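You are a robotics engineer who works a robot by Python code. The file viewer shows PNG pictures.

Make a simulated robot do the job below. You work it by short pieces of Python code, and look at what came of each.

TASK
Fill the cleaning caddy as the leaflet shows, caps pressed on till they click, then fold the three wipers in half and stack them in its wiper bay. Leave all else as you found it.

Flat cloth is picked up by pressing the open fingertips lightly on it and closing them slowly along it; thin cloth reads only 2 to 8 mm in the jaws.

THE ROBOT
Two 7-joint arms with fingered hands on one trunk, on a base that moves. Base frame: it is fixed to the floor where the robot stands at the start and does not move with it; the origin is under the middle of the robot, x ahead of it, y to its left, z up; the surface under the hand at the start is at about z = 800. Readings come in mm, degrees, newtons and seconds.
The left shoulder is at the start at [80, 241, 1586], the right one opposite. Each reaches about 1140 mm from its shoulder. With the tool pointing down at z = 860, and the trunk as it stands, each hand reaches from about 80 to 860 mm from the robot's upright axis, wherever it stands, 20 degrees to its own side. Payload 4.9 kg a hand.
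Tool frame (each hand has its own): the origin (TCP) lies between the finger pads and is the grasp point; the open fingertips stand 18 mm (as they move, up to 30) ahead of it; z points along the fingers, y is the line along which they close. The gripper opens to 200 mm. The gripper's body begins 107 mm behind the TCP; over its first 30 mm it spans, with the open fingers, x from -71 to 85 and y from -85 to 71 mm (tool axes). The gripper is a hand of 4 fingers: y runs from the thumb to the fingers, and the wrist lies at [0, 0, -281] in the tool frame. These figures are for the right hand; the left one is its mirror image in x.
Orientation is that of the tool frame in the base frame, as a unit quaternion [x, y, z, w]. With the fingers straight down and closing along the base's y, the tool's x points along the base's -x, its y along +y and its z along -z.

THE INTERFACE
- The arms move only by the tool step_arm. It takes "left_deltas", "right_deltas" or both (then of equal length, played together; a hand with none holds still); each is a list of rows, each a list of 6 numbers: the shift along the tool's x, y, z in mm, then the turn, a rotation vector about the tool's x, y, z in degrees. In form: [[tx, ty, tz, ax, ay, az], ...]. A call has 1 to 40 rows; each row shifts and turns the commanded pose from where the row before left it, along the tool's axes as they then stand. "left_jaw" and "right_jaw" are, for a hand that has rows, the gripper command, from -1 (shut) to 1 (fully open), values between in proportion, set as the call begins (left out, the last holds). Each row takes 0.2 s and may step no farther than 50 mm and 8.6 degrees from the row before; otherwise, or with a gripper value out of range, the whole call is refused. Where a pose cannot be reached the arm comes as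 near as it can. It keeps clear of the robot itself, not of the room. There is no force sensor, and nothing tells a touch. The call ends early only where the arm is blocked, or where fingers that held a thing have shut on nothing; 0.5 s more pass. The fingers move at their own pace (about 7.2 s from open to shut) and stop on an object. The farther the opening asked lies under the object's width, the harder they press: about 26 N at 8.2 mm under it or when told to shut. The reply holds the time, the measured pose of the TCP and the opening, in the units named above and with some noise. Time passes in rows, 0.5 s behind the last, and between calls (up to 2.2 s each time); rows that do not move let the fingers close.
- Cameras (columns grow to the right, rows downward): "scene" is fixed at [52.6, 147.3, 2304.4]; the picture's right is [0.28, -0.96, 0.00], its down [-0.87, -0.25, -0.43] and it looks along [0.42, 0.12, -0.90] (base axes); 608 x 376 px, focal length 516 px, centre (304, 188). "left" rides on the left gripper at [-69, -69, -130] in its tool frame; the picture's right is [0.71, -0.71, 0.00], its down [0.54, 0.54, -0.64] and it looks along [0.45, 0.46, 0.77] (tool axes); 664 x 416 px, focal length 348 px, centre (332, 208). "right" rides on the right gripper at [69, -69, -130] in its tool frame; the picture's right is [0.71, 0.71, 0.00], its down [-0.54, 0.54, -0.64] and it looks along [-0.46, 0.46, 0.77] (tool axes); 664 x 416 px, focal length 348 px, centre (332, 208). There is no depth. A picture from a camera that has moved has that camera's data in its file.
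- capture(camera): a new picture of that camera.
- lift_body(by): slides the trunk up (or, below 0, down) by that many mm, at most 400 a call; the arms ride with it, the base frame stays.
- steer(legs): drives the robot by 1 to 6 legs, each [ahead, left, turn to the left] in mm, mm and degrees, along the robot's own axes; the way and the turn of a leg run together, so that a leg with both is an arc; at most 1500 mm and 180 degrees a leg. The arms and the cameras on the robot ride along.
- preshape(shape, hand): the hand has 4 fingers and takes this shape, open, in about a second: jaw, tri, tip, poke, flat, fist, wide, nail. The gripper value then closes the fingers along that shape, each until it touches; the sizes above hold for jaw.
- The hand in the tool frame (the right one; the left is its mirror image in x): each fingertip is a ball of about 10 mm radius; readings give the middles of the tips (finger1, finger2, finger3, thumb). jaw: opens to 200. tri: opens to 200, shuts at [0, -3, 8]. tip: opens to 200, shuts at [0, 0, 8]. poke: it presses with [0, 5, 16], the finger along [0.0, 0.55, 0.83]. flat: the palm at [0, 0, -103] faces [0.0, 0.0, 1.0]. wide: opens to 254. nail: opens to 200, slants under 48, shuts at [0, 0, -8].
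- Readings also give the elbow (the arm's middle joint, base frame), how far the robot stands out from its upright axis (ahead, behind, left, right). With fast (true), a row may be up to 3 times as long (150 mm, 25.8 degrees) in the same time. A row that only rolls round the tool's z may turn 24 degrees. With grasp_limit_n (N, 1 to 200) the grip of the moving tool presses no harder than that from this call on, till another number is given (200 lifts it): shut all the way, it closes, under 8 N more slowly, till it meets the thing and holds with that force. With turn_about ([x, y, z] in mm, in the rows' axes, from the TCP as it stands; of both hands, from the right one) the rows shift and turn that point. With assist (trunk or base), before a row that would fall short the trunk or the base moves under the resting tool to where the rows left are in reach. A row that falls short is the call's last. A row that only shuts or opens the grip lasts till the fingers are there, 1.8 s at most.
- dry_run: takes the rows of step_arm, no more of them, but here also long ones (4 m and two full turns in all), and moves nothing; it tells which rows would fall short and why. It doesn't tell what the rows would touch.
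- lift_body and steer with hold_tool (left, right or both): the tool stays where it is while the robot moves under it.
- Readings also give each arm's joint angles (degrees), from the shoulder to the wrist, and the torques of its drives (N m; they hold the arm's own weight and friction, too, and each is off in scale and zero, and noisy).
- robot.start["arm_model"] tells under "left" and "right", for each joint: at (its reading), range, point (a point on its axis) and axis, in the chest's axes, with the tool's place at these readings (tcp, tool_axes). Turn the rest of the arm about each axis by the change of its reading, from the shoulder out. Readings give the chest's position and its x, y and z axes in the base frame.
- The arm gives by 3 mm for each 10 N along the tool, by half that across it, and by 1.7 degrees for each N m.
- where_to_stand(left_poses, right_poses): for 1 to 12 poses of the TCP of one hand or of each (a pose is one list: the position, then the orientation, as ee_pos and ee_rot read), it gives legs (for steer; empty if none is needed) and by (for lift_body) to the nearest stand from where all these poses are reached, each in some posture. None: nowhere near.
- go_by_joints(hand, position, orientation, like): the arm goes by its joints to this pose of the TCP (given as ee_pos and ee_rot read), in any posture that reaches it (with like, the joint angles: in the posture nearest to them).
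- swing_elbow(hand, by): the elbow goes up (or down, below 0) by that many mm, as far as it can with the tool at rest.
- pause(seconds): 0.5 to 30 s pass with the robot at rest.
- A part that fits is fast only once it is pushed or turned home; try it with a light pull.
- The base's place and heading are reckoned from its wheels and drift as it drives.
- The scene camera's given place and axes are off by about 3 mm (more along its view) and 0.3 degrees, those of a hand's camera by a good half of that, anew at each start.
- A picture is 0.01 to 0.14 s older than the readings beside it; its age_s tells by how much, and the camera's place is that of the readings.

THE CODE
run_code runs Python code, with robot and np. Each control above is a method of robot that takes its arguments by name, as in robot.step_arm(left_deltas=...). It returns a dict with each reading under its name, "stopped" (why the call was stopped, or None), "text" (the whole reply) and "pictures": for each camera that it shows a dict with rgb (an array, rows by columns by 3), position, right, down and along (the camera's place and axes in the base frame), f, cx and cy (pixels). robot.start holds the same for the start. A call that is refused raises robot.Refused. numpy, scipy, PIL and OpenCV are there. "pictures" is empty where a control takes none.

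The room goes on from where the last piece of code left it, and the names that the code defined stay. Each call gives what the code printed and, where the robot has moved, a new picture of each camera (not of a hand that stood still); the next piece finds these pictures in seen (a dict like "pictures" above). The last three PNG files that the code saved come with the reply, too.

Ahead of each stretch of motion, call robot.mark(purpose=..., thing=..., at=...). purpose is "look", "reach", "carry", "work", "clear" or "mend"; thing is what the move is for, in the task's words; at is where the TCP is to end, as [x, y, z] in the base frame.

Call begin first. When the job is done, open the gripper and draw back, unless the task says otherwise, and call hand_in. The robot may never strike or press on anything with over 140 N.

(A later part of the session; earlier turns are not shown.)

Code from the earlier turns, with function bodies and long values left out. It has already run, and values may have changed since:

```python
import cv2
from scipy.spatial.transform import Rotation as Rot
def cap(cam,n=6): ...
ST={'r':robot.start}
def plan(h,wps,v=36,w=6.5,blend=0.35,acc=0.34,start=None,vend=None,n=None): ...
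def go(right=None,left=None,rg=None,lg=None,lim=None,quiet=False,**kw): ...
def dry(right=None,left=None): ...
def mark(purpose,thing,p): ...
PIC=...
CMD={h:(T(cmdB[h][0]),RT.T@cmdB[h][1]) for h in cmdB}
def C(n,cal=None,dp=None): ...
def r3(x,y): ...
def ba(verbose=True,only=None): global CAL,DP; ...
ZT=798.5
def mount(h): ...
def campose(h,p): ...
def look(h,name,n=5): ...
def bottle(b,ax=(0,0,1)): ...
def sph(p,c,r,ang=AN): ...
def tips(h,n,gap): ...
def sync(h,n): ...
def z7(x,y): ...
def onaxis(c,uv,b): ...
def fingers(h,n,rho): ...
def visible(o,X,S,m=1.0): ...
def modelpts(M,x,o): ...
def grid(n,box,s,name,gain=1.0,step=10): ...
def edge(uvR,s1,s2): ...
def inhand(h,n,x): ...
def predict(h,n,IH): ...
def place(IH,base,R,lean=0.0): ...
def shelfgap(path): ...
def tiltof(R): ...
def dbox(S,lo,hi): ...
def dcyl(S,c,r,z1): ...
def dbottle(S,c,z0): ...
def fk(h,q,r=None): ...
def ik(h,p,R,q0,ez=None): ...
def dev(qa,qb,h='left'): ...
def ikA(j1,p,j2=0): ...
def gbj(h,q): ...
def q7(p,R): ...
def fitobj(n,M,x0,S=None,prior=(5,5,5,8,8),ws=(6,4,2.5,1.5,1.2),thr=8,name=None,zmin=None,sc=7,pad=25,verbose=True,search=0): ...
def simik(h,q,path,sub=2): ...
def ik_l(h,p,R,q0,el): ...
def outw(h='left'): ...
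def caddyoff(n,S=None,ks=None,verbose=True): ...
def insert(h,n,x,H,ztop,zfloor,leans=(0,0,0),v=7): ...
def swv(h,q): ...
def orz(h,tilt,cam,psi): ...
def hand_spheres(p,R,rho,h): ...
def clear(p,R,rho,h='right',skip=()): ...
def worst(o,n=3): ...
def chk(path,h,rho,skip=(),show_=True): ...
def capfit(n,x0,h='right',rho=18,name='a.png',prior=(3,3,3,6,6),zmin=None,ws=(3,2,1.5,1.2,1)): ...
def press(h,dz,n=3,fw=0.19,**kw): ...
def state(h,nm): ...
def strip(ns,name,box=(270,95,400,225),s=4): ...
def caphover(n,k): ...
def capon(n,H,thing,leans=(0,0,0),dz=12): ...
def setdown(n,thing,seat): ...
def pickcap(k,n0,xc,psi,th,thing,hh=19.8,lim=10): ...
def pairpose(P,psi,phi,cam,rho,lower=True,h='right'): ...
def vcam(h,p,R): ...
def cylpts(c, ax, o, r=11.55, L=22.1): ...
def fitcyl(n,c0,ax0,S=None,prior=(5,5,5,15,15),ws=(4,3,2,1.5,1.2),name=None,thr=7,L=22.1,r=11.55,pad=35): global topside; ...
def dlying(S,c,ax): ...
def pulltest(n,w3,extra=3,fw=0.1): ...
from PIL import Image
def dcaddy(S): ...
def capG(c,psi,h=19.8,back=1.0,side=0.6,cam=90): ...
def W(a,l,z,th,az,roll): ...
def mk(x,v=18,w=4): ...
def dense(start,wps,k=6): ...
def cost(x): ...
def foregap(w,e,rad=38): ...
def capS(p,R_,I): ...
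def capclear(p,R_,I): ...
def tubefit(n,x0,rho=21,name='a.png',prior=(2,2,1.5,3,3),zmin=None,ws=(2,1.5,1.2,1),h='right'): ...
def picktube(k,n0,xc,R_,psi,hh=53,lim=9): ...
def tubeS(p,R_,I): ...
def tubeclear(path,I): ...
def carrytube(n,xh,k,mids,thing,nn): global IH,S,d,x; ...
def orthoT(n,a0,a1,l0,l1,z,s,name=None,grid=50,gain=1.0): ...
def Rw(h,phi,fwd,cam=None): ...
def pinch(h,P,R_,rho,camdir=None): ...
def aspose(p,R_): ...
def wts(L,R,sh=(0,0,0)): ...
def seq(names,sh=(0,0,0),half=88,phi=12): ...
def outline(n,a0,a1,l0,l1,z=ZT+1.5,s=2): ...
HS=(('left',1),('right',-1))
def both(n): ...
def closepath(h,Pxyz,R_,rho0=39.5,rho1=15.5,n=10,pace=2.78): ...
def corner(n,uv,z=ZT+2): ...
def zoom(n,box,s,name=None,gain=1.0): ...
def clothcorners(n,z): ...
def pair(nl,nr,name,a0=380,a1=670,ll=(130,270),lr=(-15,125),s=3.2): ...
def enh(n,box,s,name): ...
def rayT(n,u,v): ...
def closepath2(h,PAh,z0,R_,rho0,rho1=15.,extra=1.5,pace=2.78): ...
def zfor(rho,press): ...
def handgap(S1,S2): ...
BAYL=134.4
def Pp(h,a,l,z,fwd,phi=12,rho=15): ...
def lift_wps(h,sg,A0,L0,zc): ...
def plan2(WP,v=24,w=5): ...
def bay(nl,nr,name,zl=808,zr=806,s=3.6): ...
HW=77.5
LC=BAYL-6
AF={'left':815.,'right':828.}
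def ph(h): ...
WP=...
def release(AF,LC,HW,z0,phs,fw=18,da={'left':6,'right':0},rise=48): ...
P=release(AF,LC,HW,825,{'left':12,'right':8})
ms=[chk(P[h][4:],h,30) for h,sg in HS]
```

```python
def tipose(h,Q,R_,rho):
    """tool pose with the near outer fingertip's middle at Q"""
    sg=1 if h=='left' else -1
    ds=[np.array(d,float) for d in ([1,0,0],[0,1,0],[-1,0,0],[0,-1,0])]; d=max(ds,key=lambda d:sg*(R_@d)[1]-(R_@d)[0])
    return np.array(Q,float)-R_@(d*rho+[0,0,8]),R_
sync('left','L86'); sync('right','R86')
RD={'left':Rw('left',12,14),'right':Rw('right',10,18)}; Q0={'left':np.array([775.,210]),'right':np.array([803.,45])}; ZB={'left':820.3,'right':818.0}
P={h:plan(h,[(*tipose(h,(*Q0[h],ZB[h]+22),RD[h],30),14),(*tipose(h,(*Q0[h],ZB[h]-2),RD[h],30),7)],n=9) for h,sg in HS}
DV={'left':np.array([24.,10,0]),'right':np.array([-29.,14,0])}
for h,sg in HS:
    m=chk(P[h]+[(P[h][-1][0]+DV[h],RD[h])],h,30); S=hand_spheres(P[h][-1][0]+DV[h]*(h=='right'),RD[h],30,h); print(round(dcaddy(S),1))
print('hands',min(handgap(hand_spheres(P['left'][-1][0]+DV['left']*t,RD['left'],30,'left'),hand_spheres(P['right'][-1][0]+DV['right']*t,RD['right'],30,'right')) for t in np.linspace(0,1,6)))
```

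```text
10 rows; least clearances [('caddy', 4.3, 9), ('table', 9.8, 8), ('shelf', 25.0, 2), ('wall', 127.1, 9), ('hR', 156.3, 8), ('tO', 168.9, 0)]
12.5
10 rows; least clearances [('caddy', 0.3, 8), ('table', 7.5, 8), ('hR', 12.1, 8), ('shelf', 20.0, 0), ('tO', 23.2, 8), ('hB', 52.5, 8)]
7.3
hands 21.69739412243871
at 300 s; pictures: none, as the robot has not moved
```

```python
RD['right']=Rw('right',7,18); Q0['right']=np.array([803.,49]); DV['left']=np.array([24.,8,0])
P={h:plan(h,[(*tipose(h,(*Q0[h],ZB[h]+22),RD[h],30),14),(*tipose(h,(*Q0[h],ZB[h]-2),RD[h],30),7)],n=9) for h,sg in HS}
ms=[chk(P[h]+[(P[h][-1][0]+DV[h],RD[h])],h,30) for h,sg in HS]
hg=min(handgap(hand_spheres(P['left'][-1][0]+DV['left']*t,RD['left'],30,'left'),hand_spheres(P['right'][-1][0]+DV['right']*t,RD['right'],30,'right')) for t in np.linspace(0,1,6)); print(hg)
if min(m['caddy'] for m in ms)>3 and hg>6:
    mark('mend','white wiper',P['right'][-1][0]+DV['right']); go(right=P['right'],left=P['left'],quiet=True); both('87')
```

```text
10 rows; least clearances [('caddy', 6.0, 9), ('table', 9.8, 8), ('shelf', 25.0, 2), ('wall', 127.1, 9), ('hR', 156.3, 8), ('tO', 168.9, 0)]
10 rows; least clearances [('caddy', 6.2, 8), ('table', 7.5, 8), ('hR', 19.4, 8), ('shelf', 20.0, 0), ('tO', 30.7, 4), ('hB', 59.6, 8)]
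13.32219085612811
L87 tcp [793.  190.7 835.6] give [ 0.4 -0.2  0.3] rot [-0.3 -0.3  0.4] gap 40.0 tq [1.04, 26.68, 0.66, 13.38] stop None
    tips [[-29.5, 0.1, 7.6], [0.0, 29.6, 8.0], [29.1, -0.3, 7.6], [0.3, -30.3, 8.3]]
R87 tcp [819.4  68.9 832.6] give [-0.5 -0.2 -0. ] rot [ 0.3 -0.3  0.3] gap 40.7 tq [-0.35, 33.34, 11.93, 4.82] stop None
    tips [[30.8, -0.4, 7.2], [-0.2, 29.9, 8.0], [-29.7, 0.2, 7.6], [-0.1, -28.0, 7.9]]
at 303 s; pictures: scene, right, left
```

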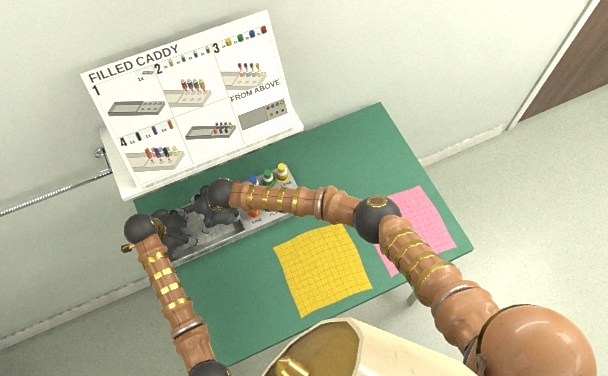

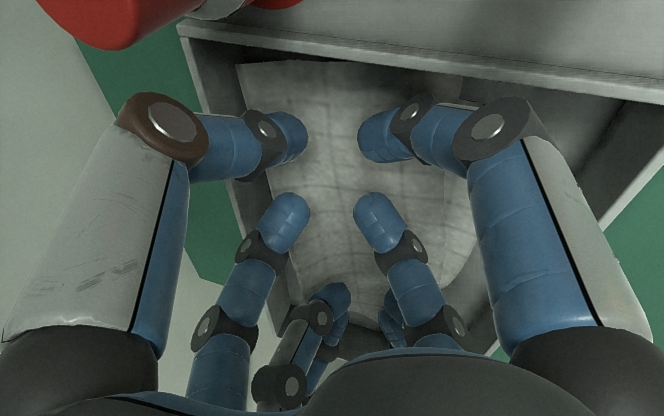

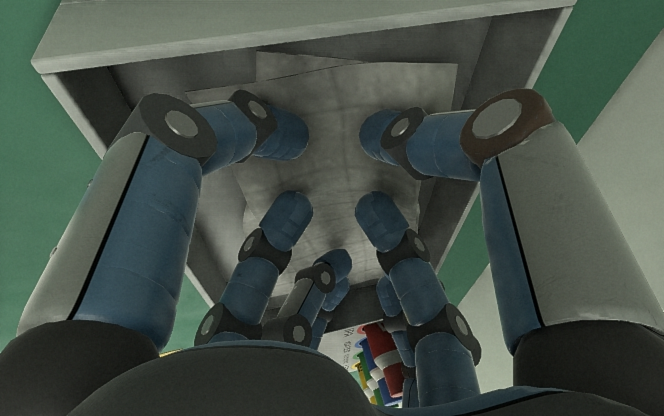

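```python
P={h:[(CMD[h][0]-[0,0,dz],CMD[h][1]) for dz in (1.5,2.5)] for h,sg in HS}
go(right=P['right'],left=P['left'],quiet=True); both('88'); bay('L88','R88','a.png',zl=807,zr=805)
```

```text
L88 tcp [792.3 190.9 834.4] give [-0.3  0.   1.6] rot [-0.3 -0.2  0.3] gap 40.2 tq [0.39, 26.5, 0.58, 12.25] stop None
    tips [[-29.2, 0.0, 8.6], [0.0, 29.6, 8.0], [29.1, -0.3, 7.6], [0.3, -30.3, 8.3]]
R88 tcp [819.1  69.1 831.9] give [-0.9  0.   1.8] rot [ 0.3 -0.3  0.3] gap 40.3 tq [-0.57, 32.07, 11.28, 4.44] stop None
    tips [[27.9, 0.0, 7.7], [-0.2, 29.9, 8.0], [-29.7, 0.2, 7.6], [-0.1, -28.0, 7.9]]
at 303 s; pictures: scene, a.png
```

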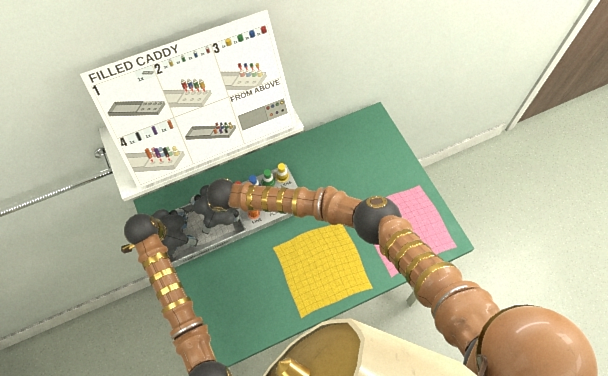

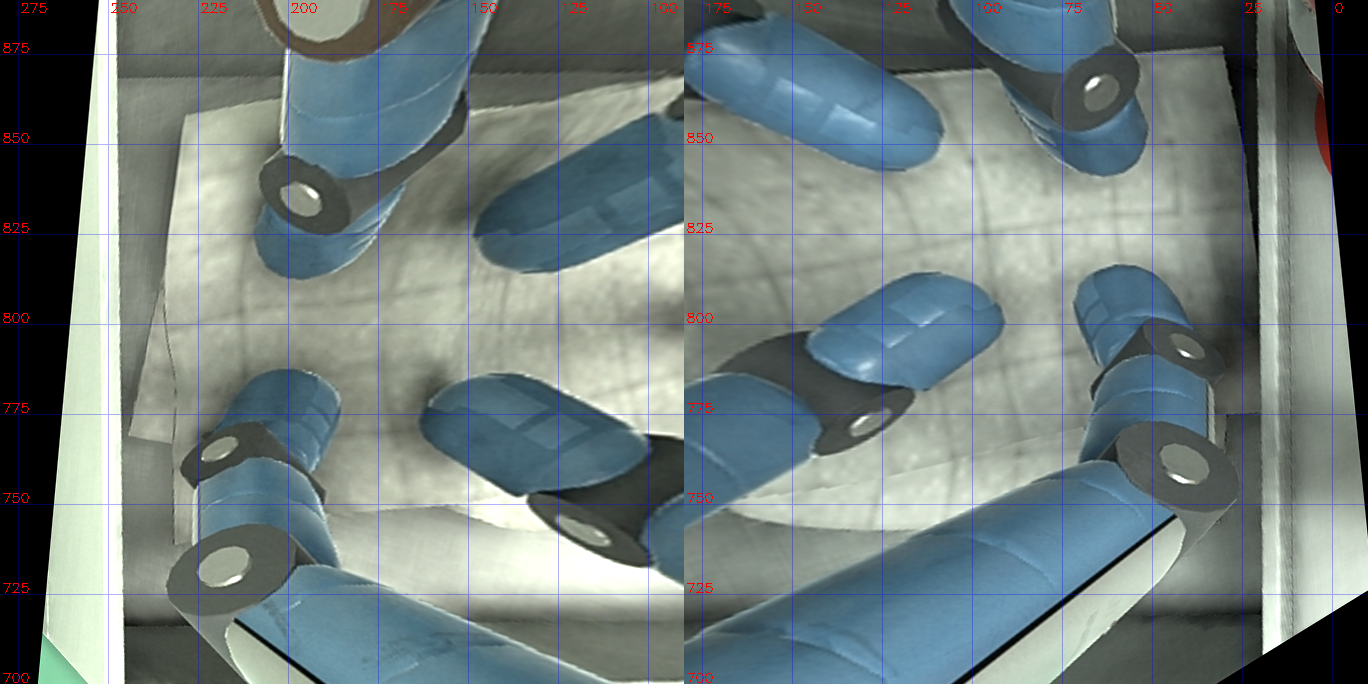

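```python
P={h:plan(h,[(CMD[h][0]+DV[h]+[0,0,-0.7],CMD[h][1])],n=9) for h,sg in HS}
go(right=P['right'],left=P['left'],quiet=True); both('89'); bay('L89','R89','a.png',zl=807,zr=805)
PIC['S89']=(cap('scene',6),'scene',True); _=orthoT('S89',690,900,-20,290,806,3.6,'b.png',grid=25,gain=1.3)
```

```text
L89 tcp [817.2 198.2 834.5] give [ 0.6 -0.7  2.4] rot [-0.3 -0.1  0.4] gap 40.2 tq [1.71, 26.14, 0.73, 12.94] stop None
    tips [[-29.2, 0.0, 8.6], [0.0, 29.6, 8.0], [29.1, -0.3, 7.6], [0.3, -30.3, 8.3]]
R89 tcp [791.3  82.5 831.7] give [ 0.4 -0.6  2.3] rot [ 0.1 -0.2  0. ] gap 40.6 tq [-0.25, 27.32, 10.13, 5.16] stop None
    tips [[29.2, -0.1, 8.5], [-0.2, 29.9, 8.0], [-29.7, 0.2, 7.6], [-0.1, -28.0, 7.9]]
at 306 s; pictures: scene, right, left, a.png, b.png
```

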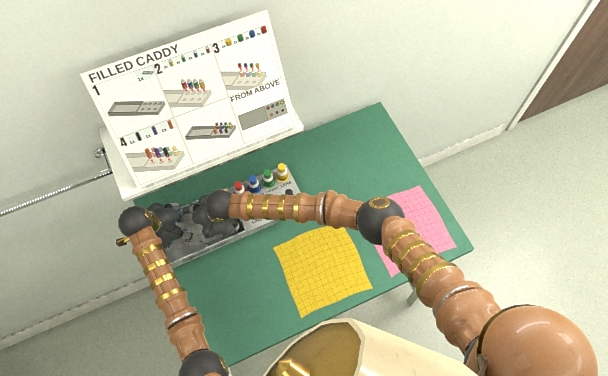

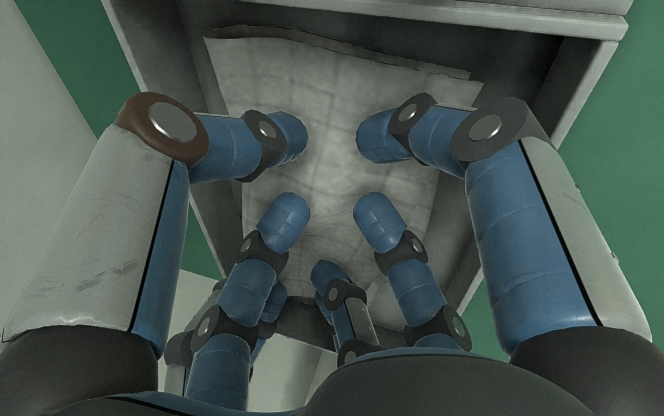

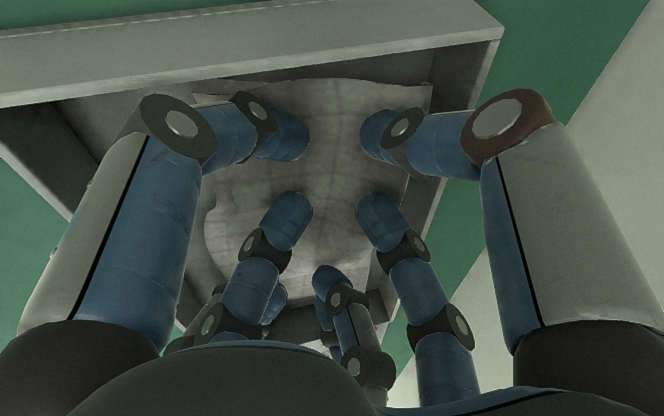

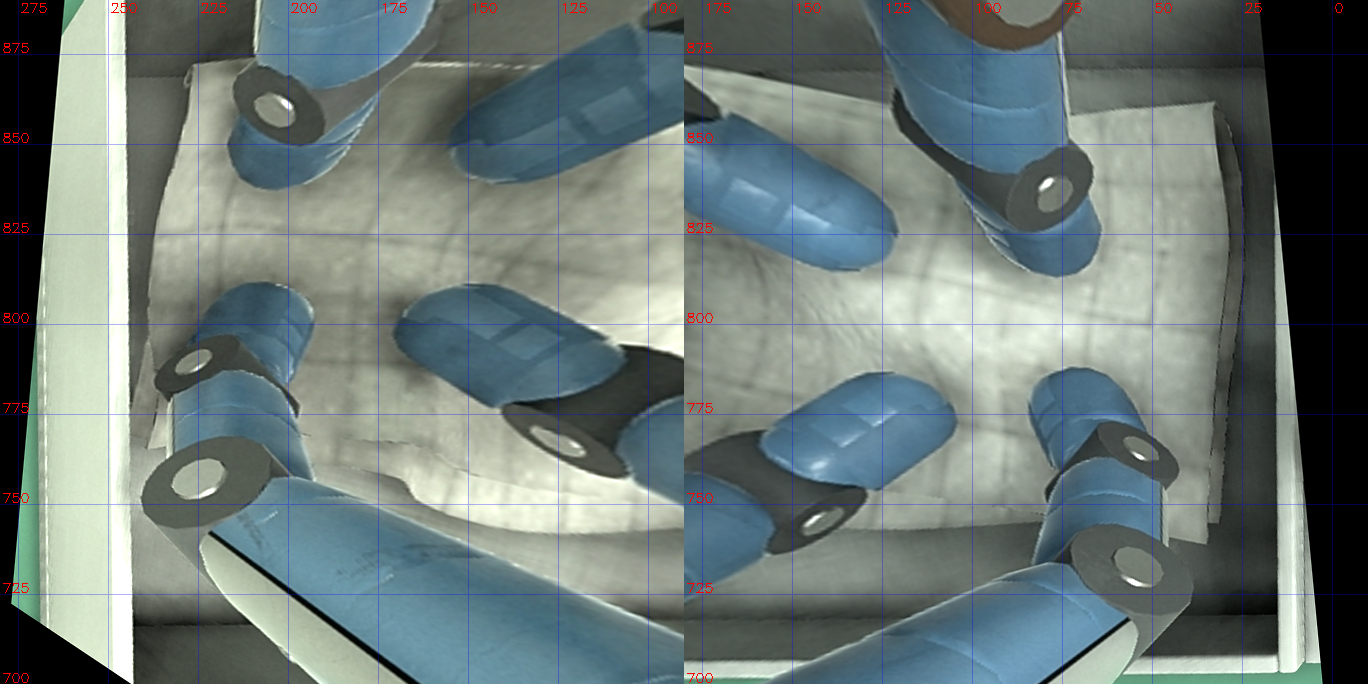

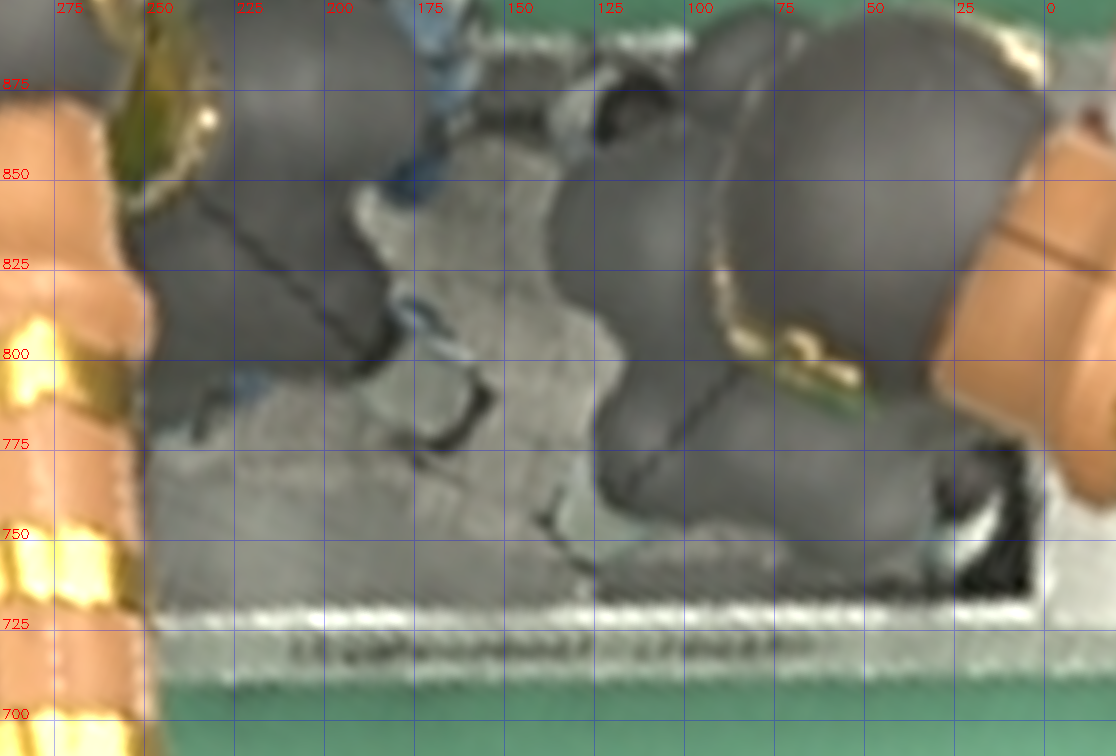

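```python
def Ry(h,phi,fwd,yaw): return Rot.from_euler('z',yaw,degrees=True).as_matrix()@Rw(h,phi,fwd)
PH2=20; RH=51.; YAW=-2.7
PA={'left':np.array([532.3+2,-166.5+93]),'right':np.array([523.6+2,-166.5-93])}
ZC={'left':ZT+14.3,'right':ZT+12.0}
RY={h:Ry(h,PH2,0,YAW) for h,sg in HS}
dn={h:pinch(h,(*PA[h],ZC[h]-5.5),RY[h],RH) for h,sg in HS}
print('hands at the pinch',handgap(hand_spheres(*dn['left'],RH,'left'),hand_spheres(*dn['right'],RH,'right')))
mid={h:pinch(h,(640,75+sg*100,895),Ry(h,PH2,10,0),RH) for h,sg in HS}
WP={h:[(CMD[h][0]+[0,0,14],CMD[h][1],9),(np.array([765,CMD[h][0][1],890]),Rw(h,12,16),18),(*mid[h],28)] for h,sg in HS}
P1=plan2(WP,v=30,w=5)
WP={h:[(dn[h][0]+[8,22,62],Ry(h,PH2,2,YAW),30),(dn[h][0]+[0,0,22],RY[h],16),(*dn[h],7)] for h,sg in HS}
n=max(len(plan(h,WP[h],start=P1[h][-1])) for h in WP); P2={h:plan(h,WP[h],start=P1[h][-1],n=n) for h in WP}
for h,sg in HS:
    chk(P1[h][1:],h,30); chk(P2[h][:-4],h,RH)
    sim=simik(h,ST['r'][h+'_joint angles'],P1[h]+P2[h]); Q=np.array([s_[0] for s_ in sim]); print(Q.min(0).round(0),Q.max(0).round(0),sim[-1][1].round(0))
print([round(handgap(hand_spheres(*a_,30,'left'),hand_spheres(*b_,30,'right'))) for a_,b_ in zip(P1['left'],P1['right'])])
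print([round(handgap(hand_spheres(*a_,RH,'left'),hand_spheres(*b_,RH,'right'))) for a_,b_ in zip(P2['left'],P2['right'])])
_=dry(right=P1['right']+P2['right'],left=P1['left']+P2['left'])
```

```text
hands at the pinch 15.648382466452375
12 rows; least clearances [('caddy', 8.7, 0), ('table', 14.3, 0), ('shelf', 17.0, 1), ('wall', 127.1, 0), ('hR', 164.2, 0), ('tO', 165.4, 8)]
13 rows; least clearances [('table', 18.4, 12), ('caddy', 66.8, 0), ('tO', 121.1, 4), ('tP', 139.6, 6), ('shelf', 145.0, 0), ('tK', 155.4, 12)]
[ -28.    7.   -1.   68.    8. -105. -141.] [  -5.   29.   11.  107.   19.  -84. -105.] [ 176.  188. 1034.]
12 rows; least clearances [('caddy', 10.6, 0), ('table', 11.7, 0), ('hR', 35.4, 0), ('tO', 43.6, 7), ('shelf', 49.0, 2), ('tP', 76.5, 0)]
13 rows; least clearances [('table', 15.6, 12), ('tO', 68.1, 0), ('caddy', 71.3, 0), ('tP', 79.3, 1), ('tK', 101.1, 3), ('hR', 139.5, 0)]
[   9.   52. -116.   62.   47.  -70.  -94.] [ 75.  57. -89. 113.  64. -60. -74.] [ 204. -575. 1193.]
[20, 20, 19, 17, 16, 19, 26, 32, 37, 42, 48, 51, 53]
[29, 28, 27, 26, 25, 24, 23, 21, 20, 17, 17, 16, 16, 16, 16, 16, 16]
every row is in reach
left fingertips at the last pose, as now bent (base frame): [[452.0, 263.0, 812.0], [475.0, 231.0, 827.0], [509.0, 257.0, 827.0], [485.0, 288.0, 812.0]]
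right fingertips at the last pose, as now bent (base frame): [[545.0, 136.0, 811.0], [521.0, 166.0, 825.0], [555.0, 192.0, 825.0], [578.0, 160.0, 811.0]]
at 306 s; pictures: scene
```

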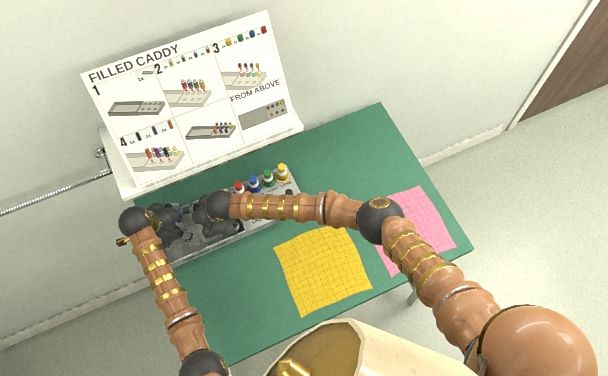

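```python
mark('clear','white wiper',P1['right'][-1][0]); r=go(right=P1['right'],left=P1['left'],quiet=True)
PIC['S90']=(cap('scene',6),'scene',True)
if not r['stopped']:
    mark('reach','yellow wiper',dn['right'][0]); go(right=P2['right'],left=P2['left'],rg=2*RH-20,lg=2*RH-20,lim=200,quiet=True); both('91')
    pair('L91','R91','a.png',ll=(-165,-25),lr=(-305,-165))
PIC['S91']=(cap('scene',6),'scene',True); _=orthoT('S91',690,900,-20,290,806,3.6,'b.png',grid=25,gain=1.0)
```

```text
L91 tcp [ 535.1 -105.1  832.1] give [ 2.3 -0.5  4.9] rot [ 0.4 -0.5  0.4] gap 82.2 tq [-0.44, 14.43, 1.16, 9.0] stop None
    tips [[-51.2, 1.8, 7.4], [0.4, 51.2, 8.2], [50.7, -0.5, 7.4], [0.2, -49.4, 7.9]]
R91 tcp [ 526.9 -230.3  829.5] give [-0.2 -1.9  4.6] rot [-0.6 -0.2  0. ] gap 82.9 tq [-0.25, 16.47, 7.1, 3.85] stop None
    tips [[50.8, 2.2, 7.9], [-0.5, 51.4, 8.7], [-51.0, 0.2, 7.8], [0.4, -49.2, 6.8]]
at 313 s; pictures: scene, right, left, a.png, b.png
```

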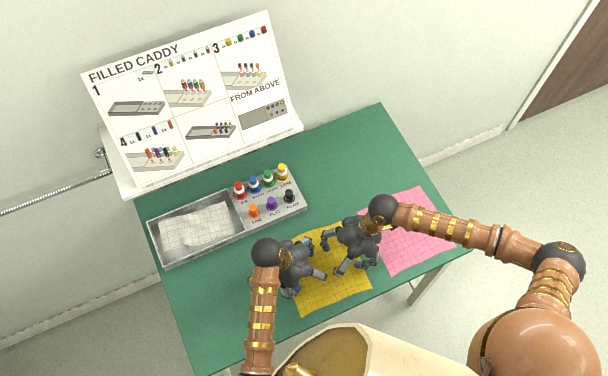

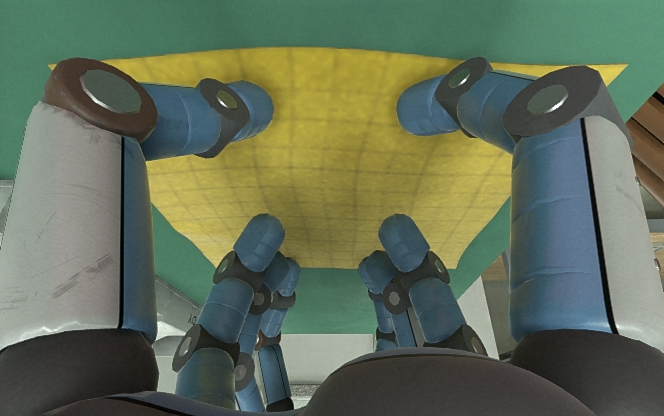

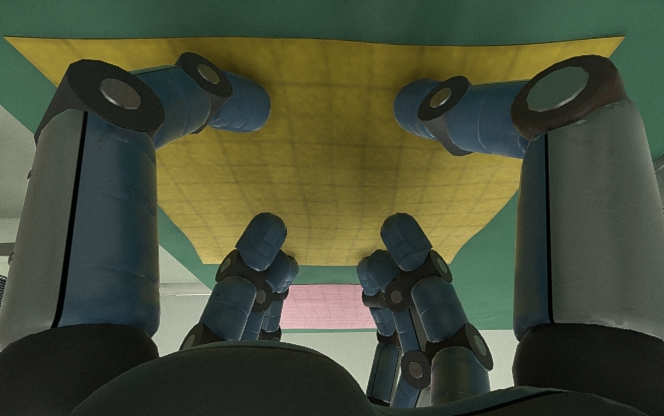

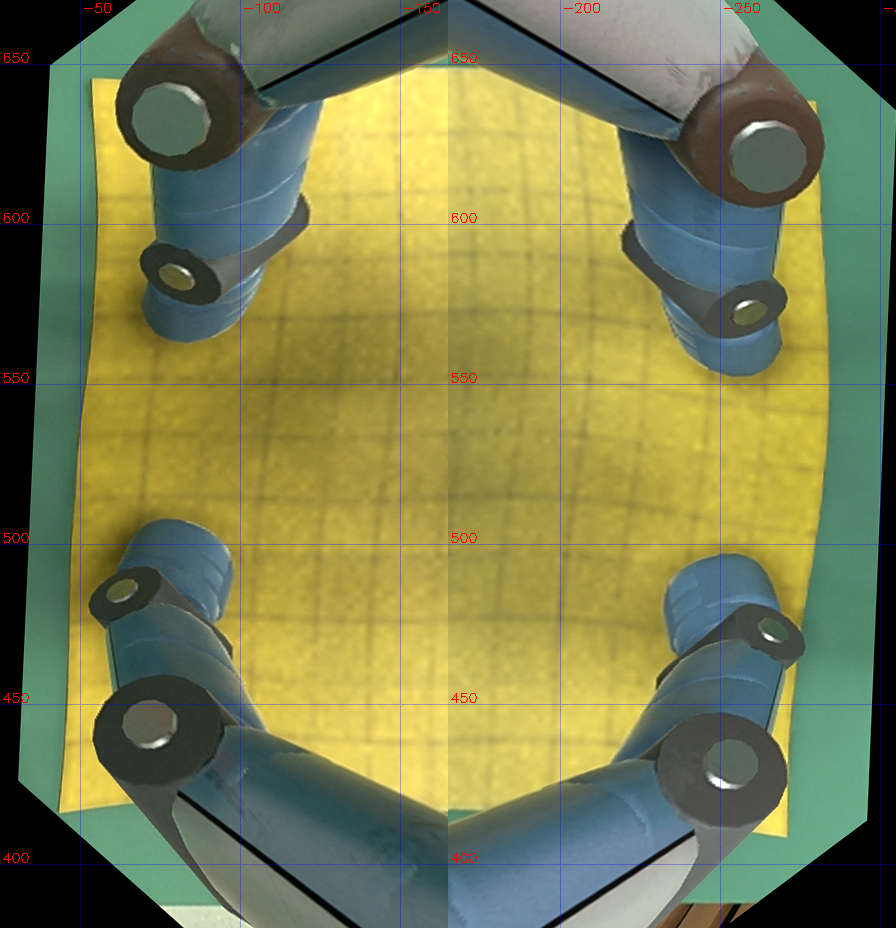

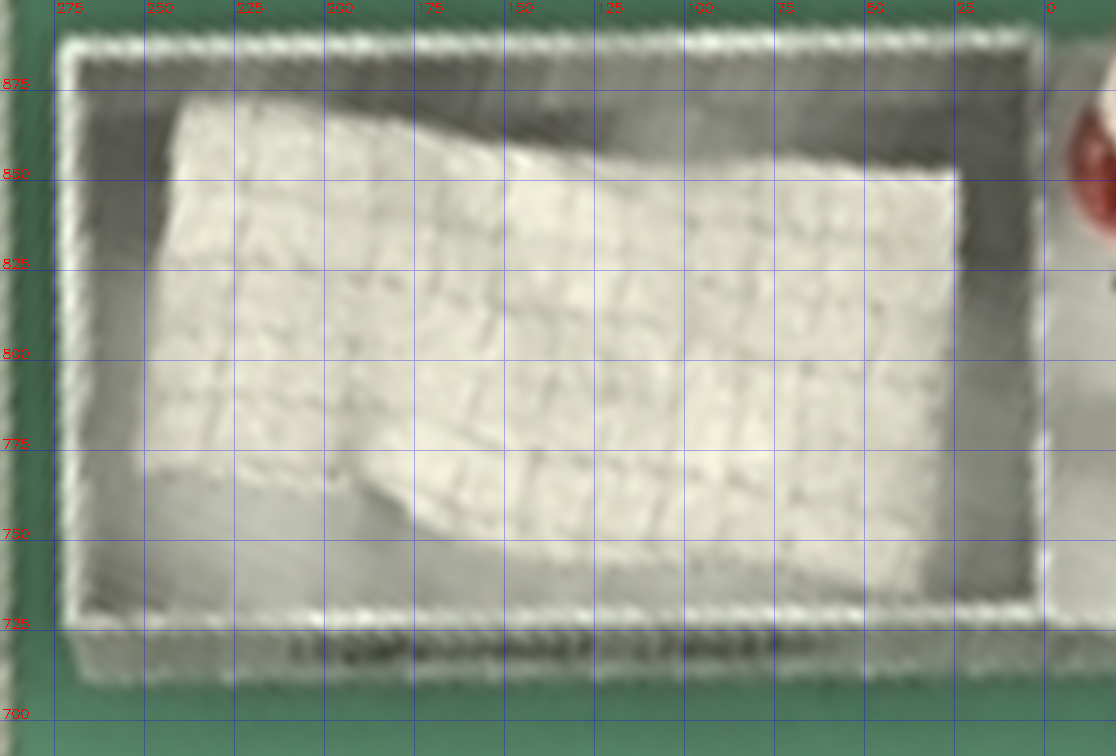

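```python
def closeboth(PA,RY,RH,press=5.5,extra=2.3,inw=3.0):
    n=int(np.ceil((RH-15)/2.78)); P={}
    for h,sg in HS:
        P[h]=[pinch(h,(PA[h][0],PA[h][1]-sg*inw*((i+1)/n)**2,ZC[h]-press-extra*min(1,(i+1)/5)),RY[h],max(15,RH-2.78*(i+1))) for i in range(n)]
    return P
P=closeboth(PA,RY,RH)
mark('work','yellow wiper',P['right'][-1][0]); go(right=P['right'],left=P['left'],rg=5,lg=5,lim=200,quiet=True); both('92')
pair('L92','R92','a.png',ll=(-165,-25),lr=(-305,-165))
Image.fromarray(np.hstack([zoom('L92',(252,60,412,250),4,gain=1.6),zoom('R92',(252,60,412,250),4,gain=1.3)])).save('b.png')
```

```text
L92 tcp [535.6 -87.2 821.2] give [ 1.7 -3.5  5. ] rot [-0.4 -0.4  0.3] gap 5.1 tq [3.56, 11.53, 3.79, 8.55] stop None
    tips [[-11.0, 1.9, 6.6], [1.1, 13.1, 8.2], [13.2, 1.0, 9.1], [0.3, -9.4, 5.9]]
R92 tcp [ 525.2 -247.4  818.3] give [-0.7  1.9  4.4] rot [ 0.6 -0.1 -0. ] gap 9.2 tq [3.05, 21.33, 8.07, 0.74] stop None
    tips [[13.0, 4.8, 5.8], [-1.5, 6.8, 4.6], [-13.8, -0.1, 7.5], [-0.3, -8.0, 4.8]]
at 316 s; pictures: scene, right, left, a.png, b.png
```

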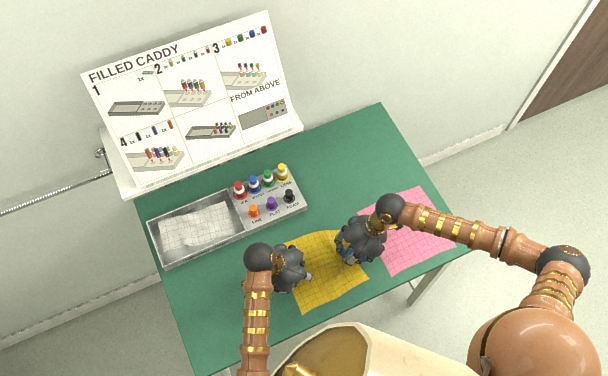

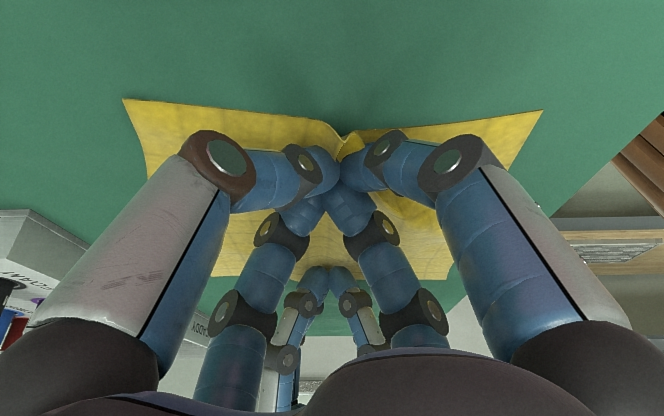

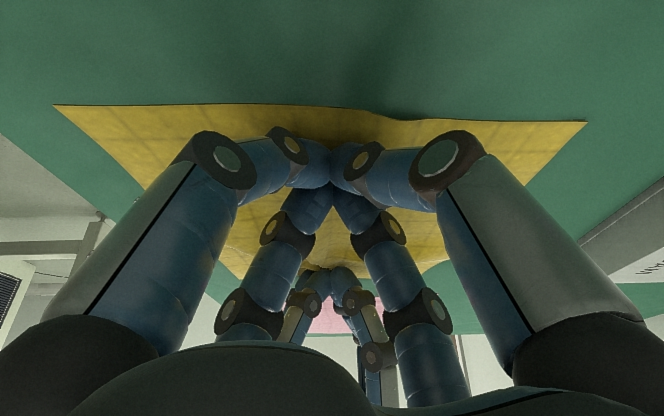

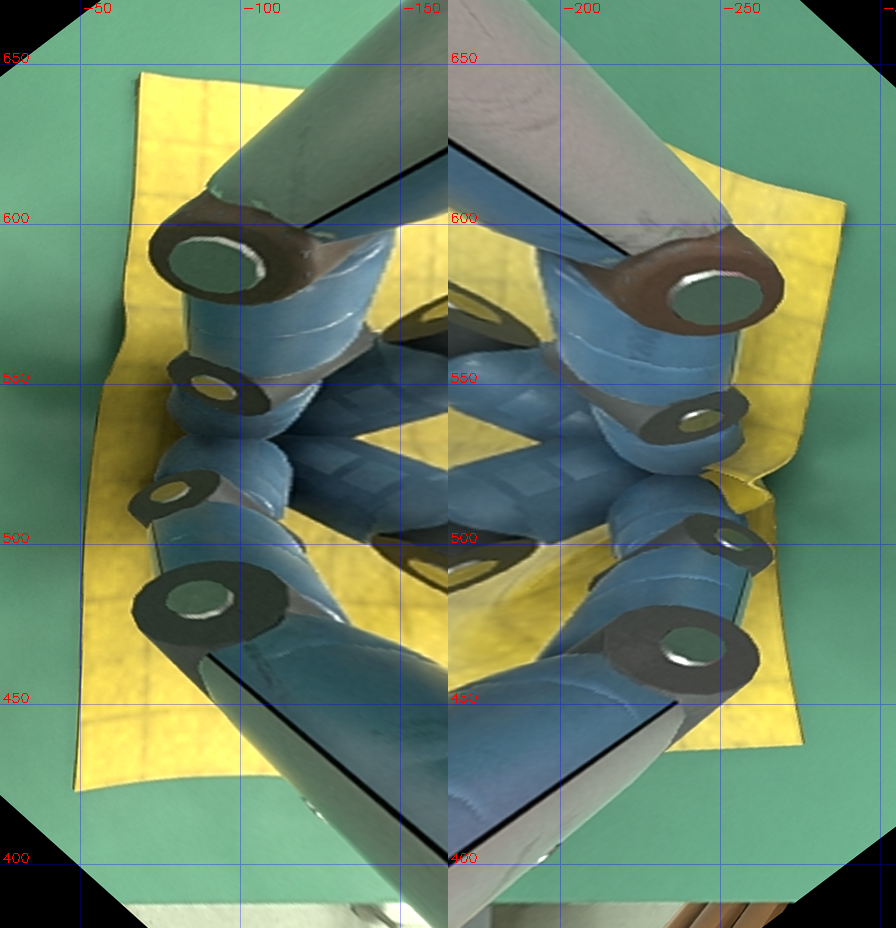

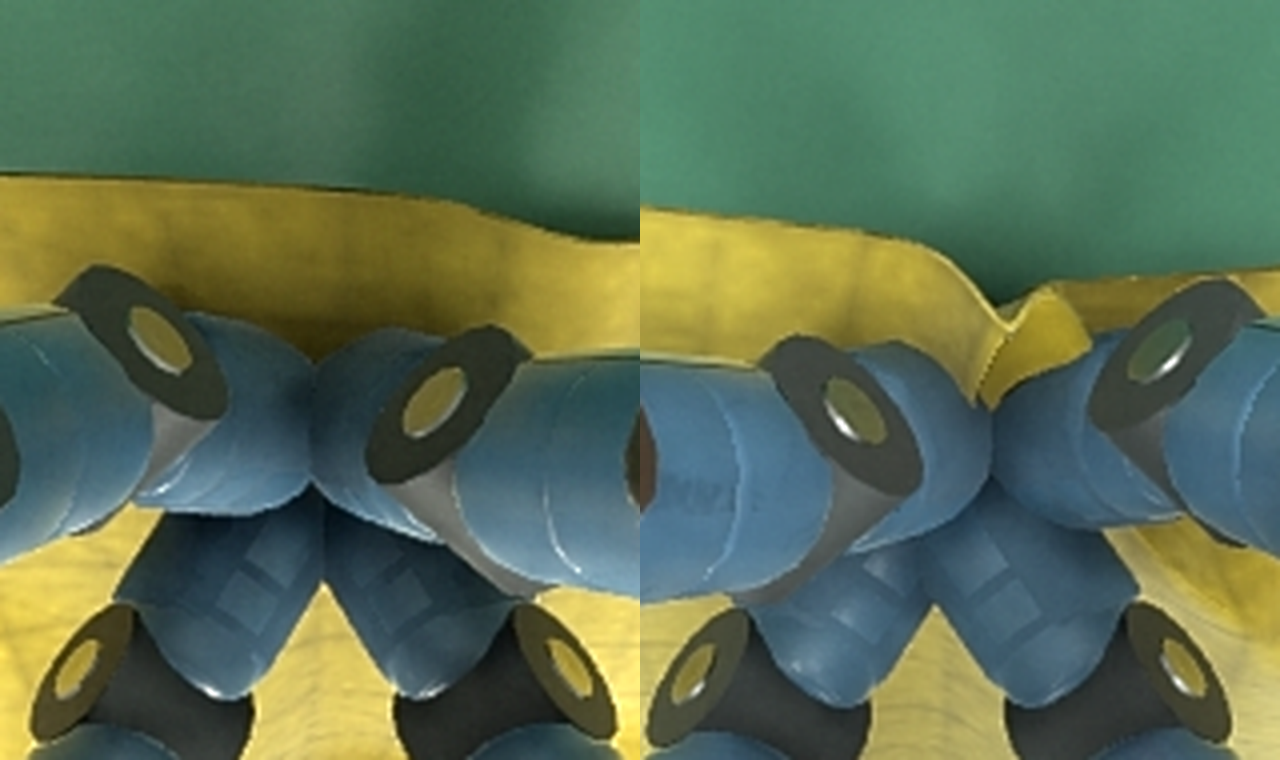

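```python
PIC['R92']=(cap('right',10),'right',False); PIC['L92']=(cap('left',10),'left',False); PIC['S92']=(cap('scene',8),'scene',True)
Image.fromarray(np.hstack([zoom('L92',(242,200,412,320),5,gain=1.6),zoom('R92',(242,100,452,220),5,gain=1.2)])).save('a.png')
_=orthoT('S92',380,680,-330,-20,ZT+2,3.2,'b.png',grid=50)
def enhO(n,a0,a1,l0,l1,z,s=4,grid=25):
    im=orthoT(n,a0,a1,l0,l1,z,s,grid=0).astype(np.float32); g=im[...,0]+im[...,1]
    hp=cv2.GaussianBlur(g,(0,0),s*0.35)/np.maximum(cv2.GaussianBlur(g,(0,0),s*3),1); o=np.clip(170+(hp-1)*1300,0,255).astype(np.uint8); o=np.ascontiguousarray(np.stack([o]*3,-1))
    for a in np.arange(np.ceil(a0/grid)*grid,a1,grid): r=int((a1-a)*s); cv2.line(o,(0,r),(10,r),(255,0,0),2); cv2.putText(o,str(int(a)),(12,r+4),0,0.45,(255,0,0),1)
    for l in np.arange(np.ceil(l0/grid)*grid,l1,grid): c_=int((l1-l)*s); cv2.line(o,(c_,0),(c_,10),(255,0,0),2); cv2.putText(o,str(int(l)),(c_-12,24),0,0.45,(255,0,0),1)
    return o
def tipsT(h,n,tips):
    q,Q=campose(h,PIC[n][0]); return np.array([q+Q@np.array(t) for t in tips])
A=enhO('L91',450,620,-150,-35,ZT+3.5,5); Bm=enhO('R91',450,620,-295,-180,ZT+1.3,5)
for im,h,n,tp,l1 in ((A,'left','L91',[[-51.2,1.8,7.4],[0.2,-49.4,7.9]],-35),(Bm,'right','R91',[[50.8,2.2,7.9],[0.4,-49.2,6.8]],-180)):
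    for X in tipsT(h,n,tp): print(h,X.round(1)); cv2.drawMarker(im,(int((l1-X[1])*5),int((620-X[0])*5)),(0,160,0),0,24,2)
Image.fromarray(np.hstack([A,Bm])).save('c.png')
```

```text
left [499.  -73.2 813.1]
left [571.5 -76.4 813.3]
right [ 488.2 -258.3  810.4]
right [ 560.  -262.7  811.6]
at 316 s; pictures: a.png, b.png, c.png
```

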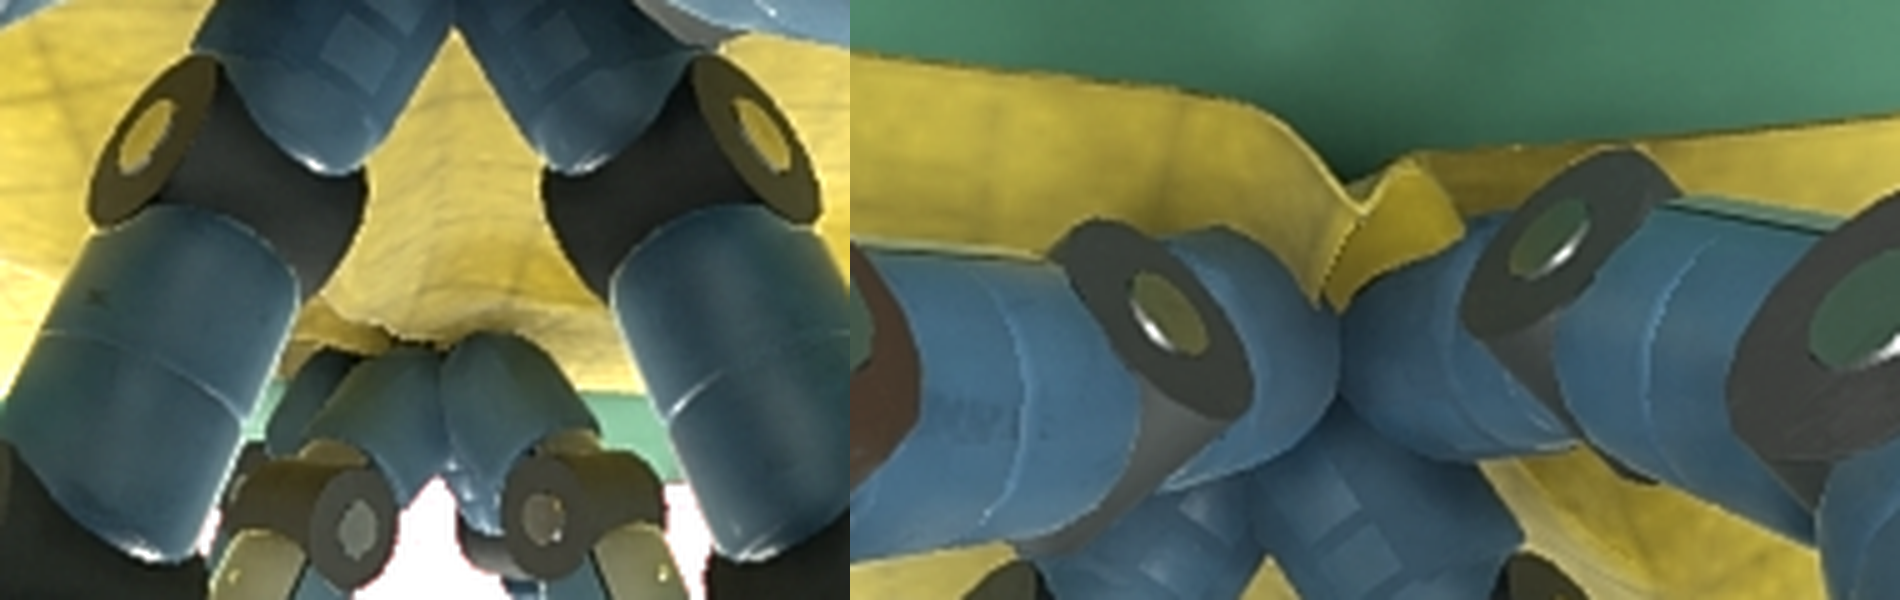

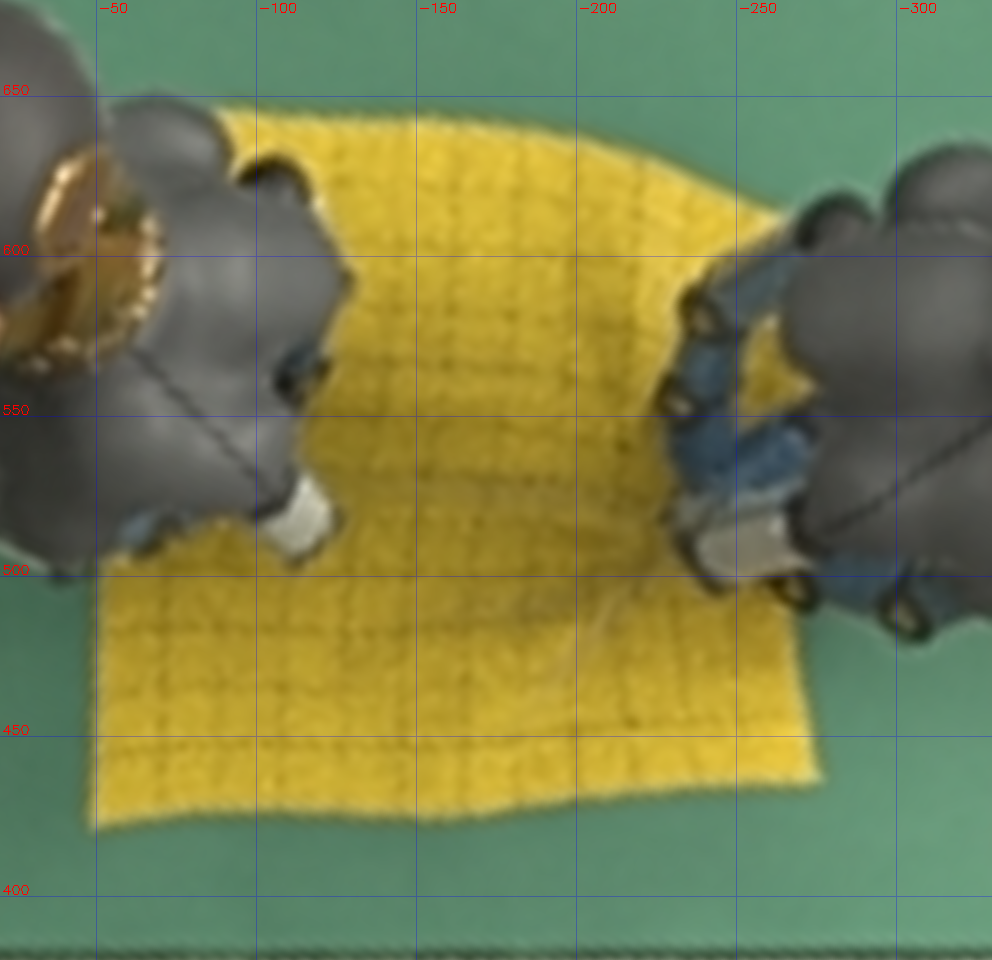

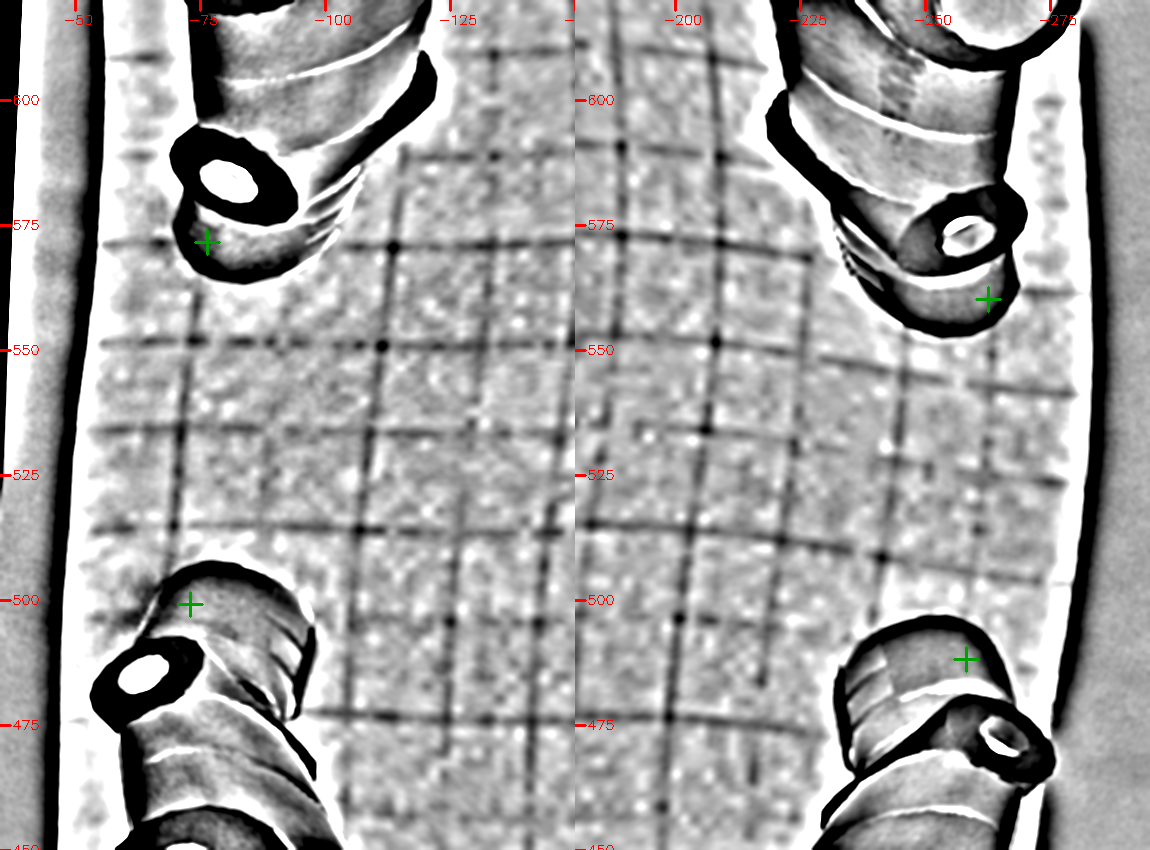

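```python
PA['left']=np.array([535.,-80.]); RY['left']=Ry('left',12,0,-6)
hov=pinch('left',(*PA['left'],ZC['left']+14),RY['left'],RH)
mark('mend','yellow wiper',hov[0])
pL=CMD['left']; pR=CMD['right']
PL_=plan('left',[(pL[0]+[0,0,14],pL[1],6),(*hov,4)],n=13)
PR_=plan('right',[(pR[0]+[0,3,9],pR[1],4),(pR[0]+[0,5,34],pR[1],4)],n=13)
print(handgap(hand_spheres(*PL_[-1],RH,'left'),hand_spheres(*PR_[-1],14,'right')))
go(right=PR_,left=PL_,lg=2*RH-20,quiet=True); both('93')
pair('L93','R93','a.png',ll=(-195,-25),lr=(-305,-165))
Image.fromarray(np.hstack([zoom('L93',(242,200,412,340),5,gain=1.6),zoom('R93',(242,60,422,200),5,gain=1.2)])).save('b.png')
```

```text
33.98963384827227
L93 tcp [ 532.2 -114.7  843. ] give [ 0.7 -1.2  0.9] rot [-0.3  0.   0.5] gap 82.2 tq [1.04, 20.48, 2.25, 13.34] stop None
    tips [[-49.5, 0.2, 8.0], [0.3, 51.0, 7.4], [50.9, 0.0, 8.2], [-0.4, -49.6, 7.4]]
R93 tcp [ 524.8 -243.9  847.1] give [-1.2  0.3 -0.8] rot [ 0.2  0.  -0.1] gap 8.5 tq [0.21, 19.07, 12.39, 8.01] stop None
    tips [[14.7, 1.7, 7.0], [-0.6, 8.0, 4.3], [-13.8, -0.8, 7.9], [0.1, -10.5, 5.9]]
at 320 s; pictures: scene, right, left, a.png, b.png
```

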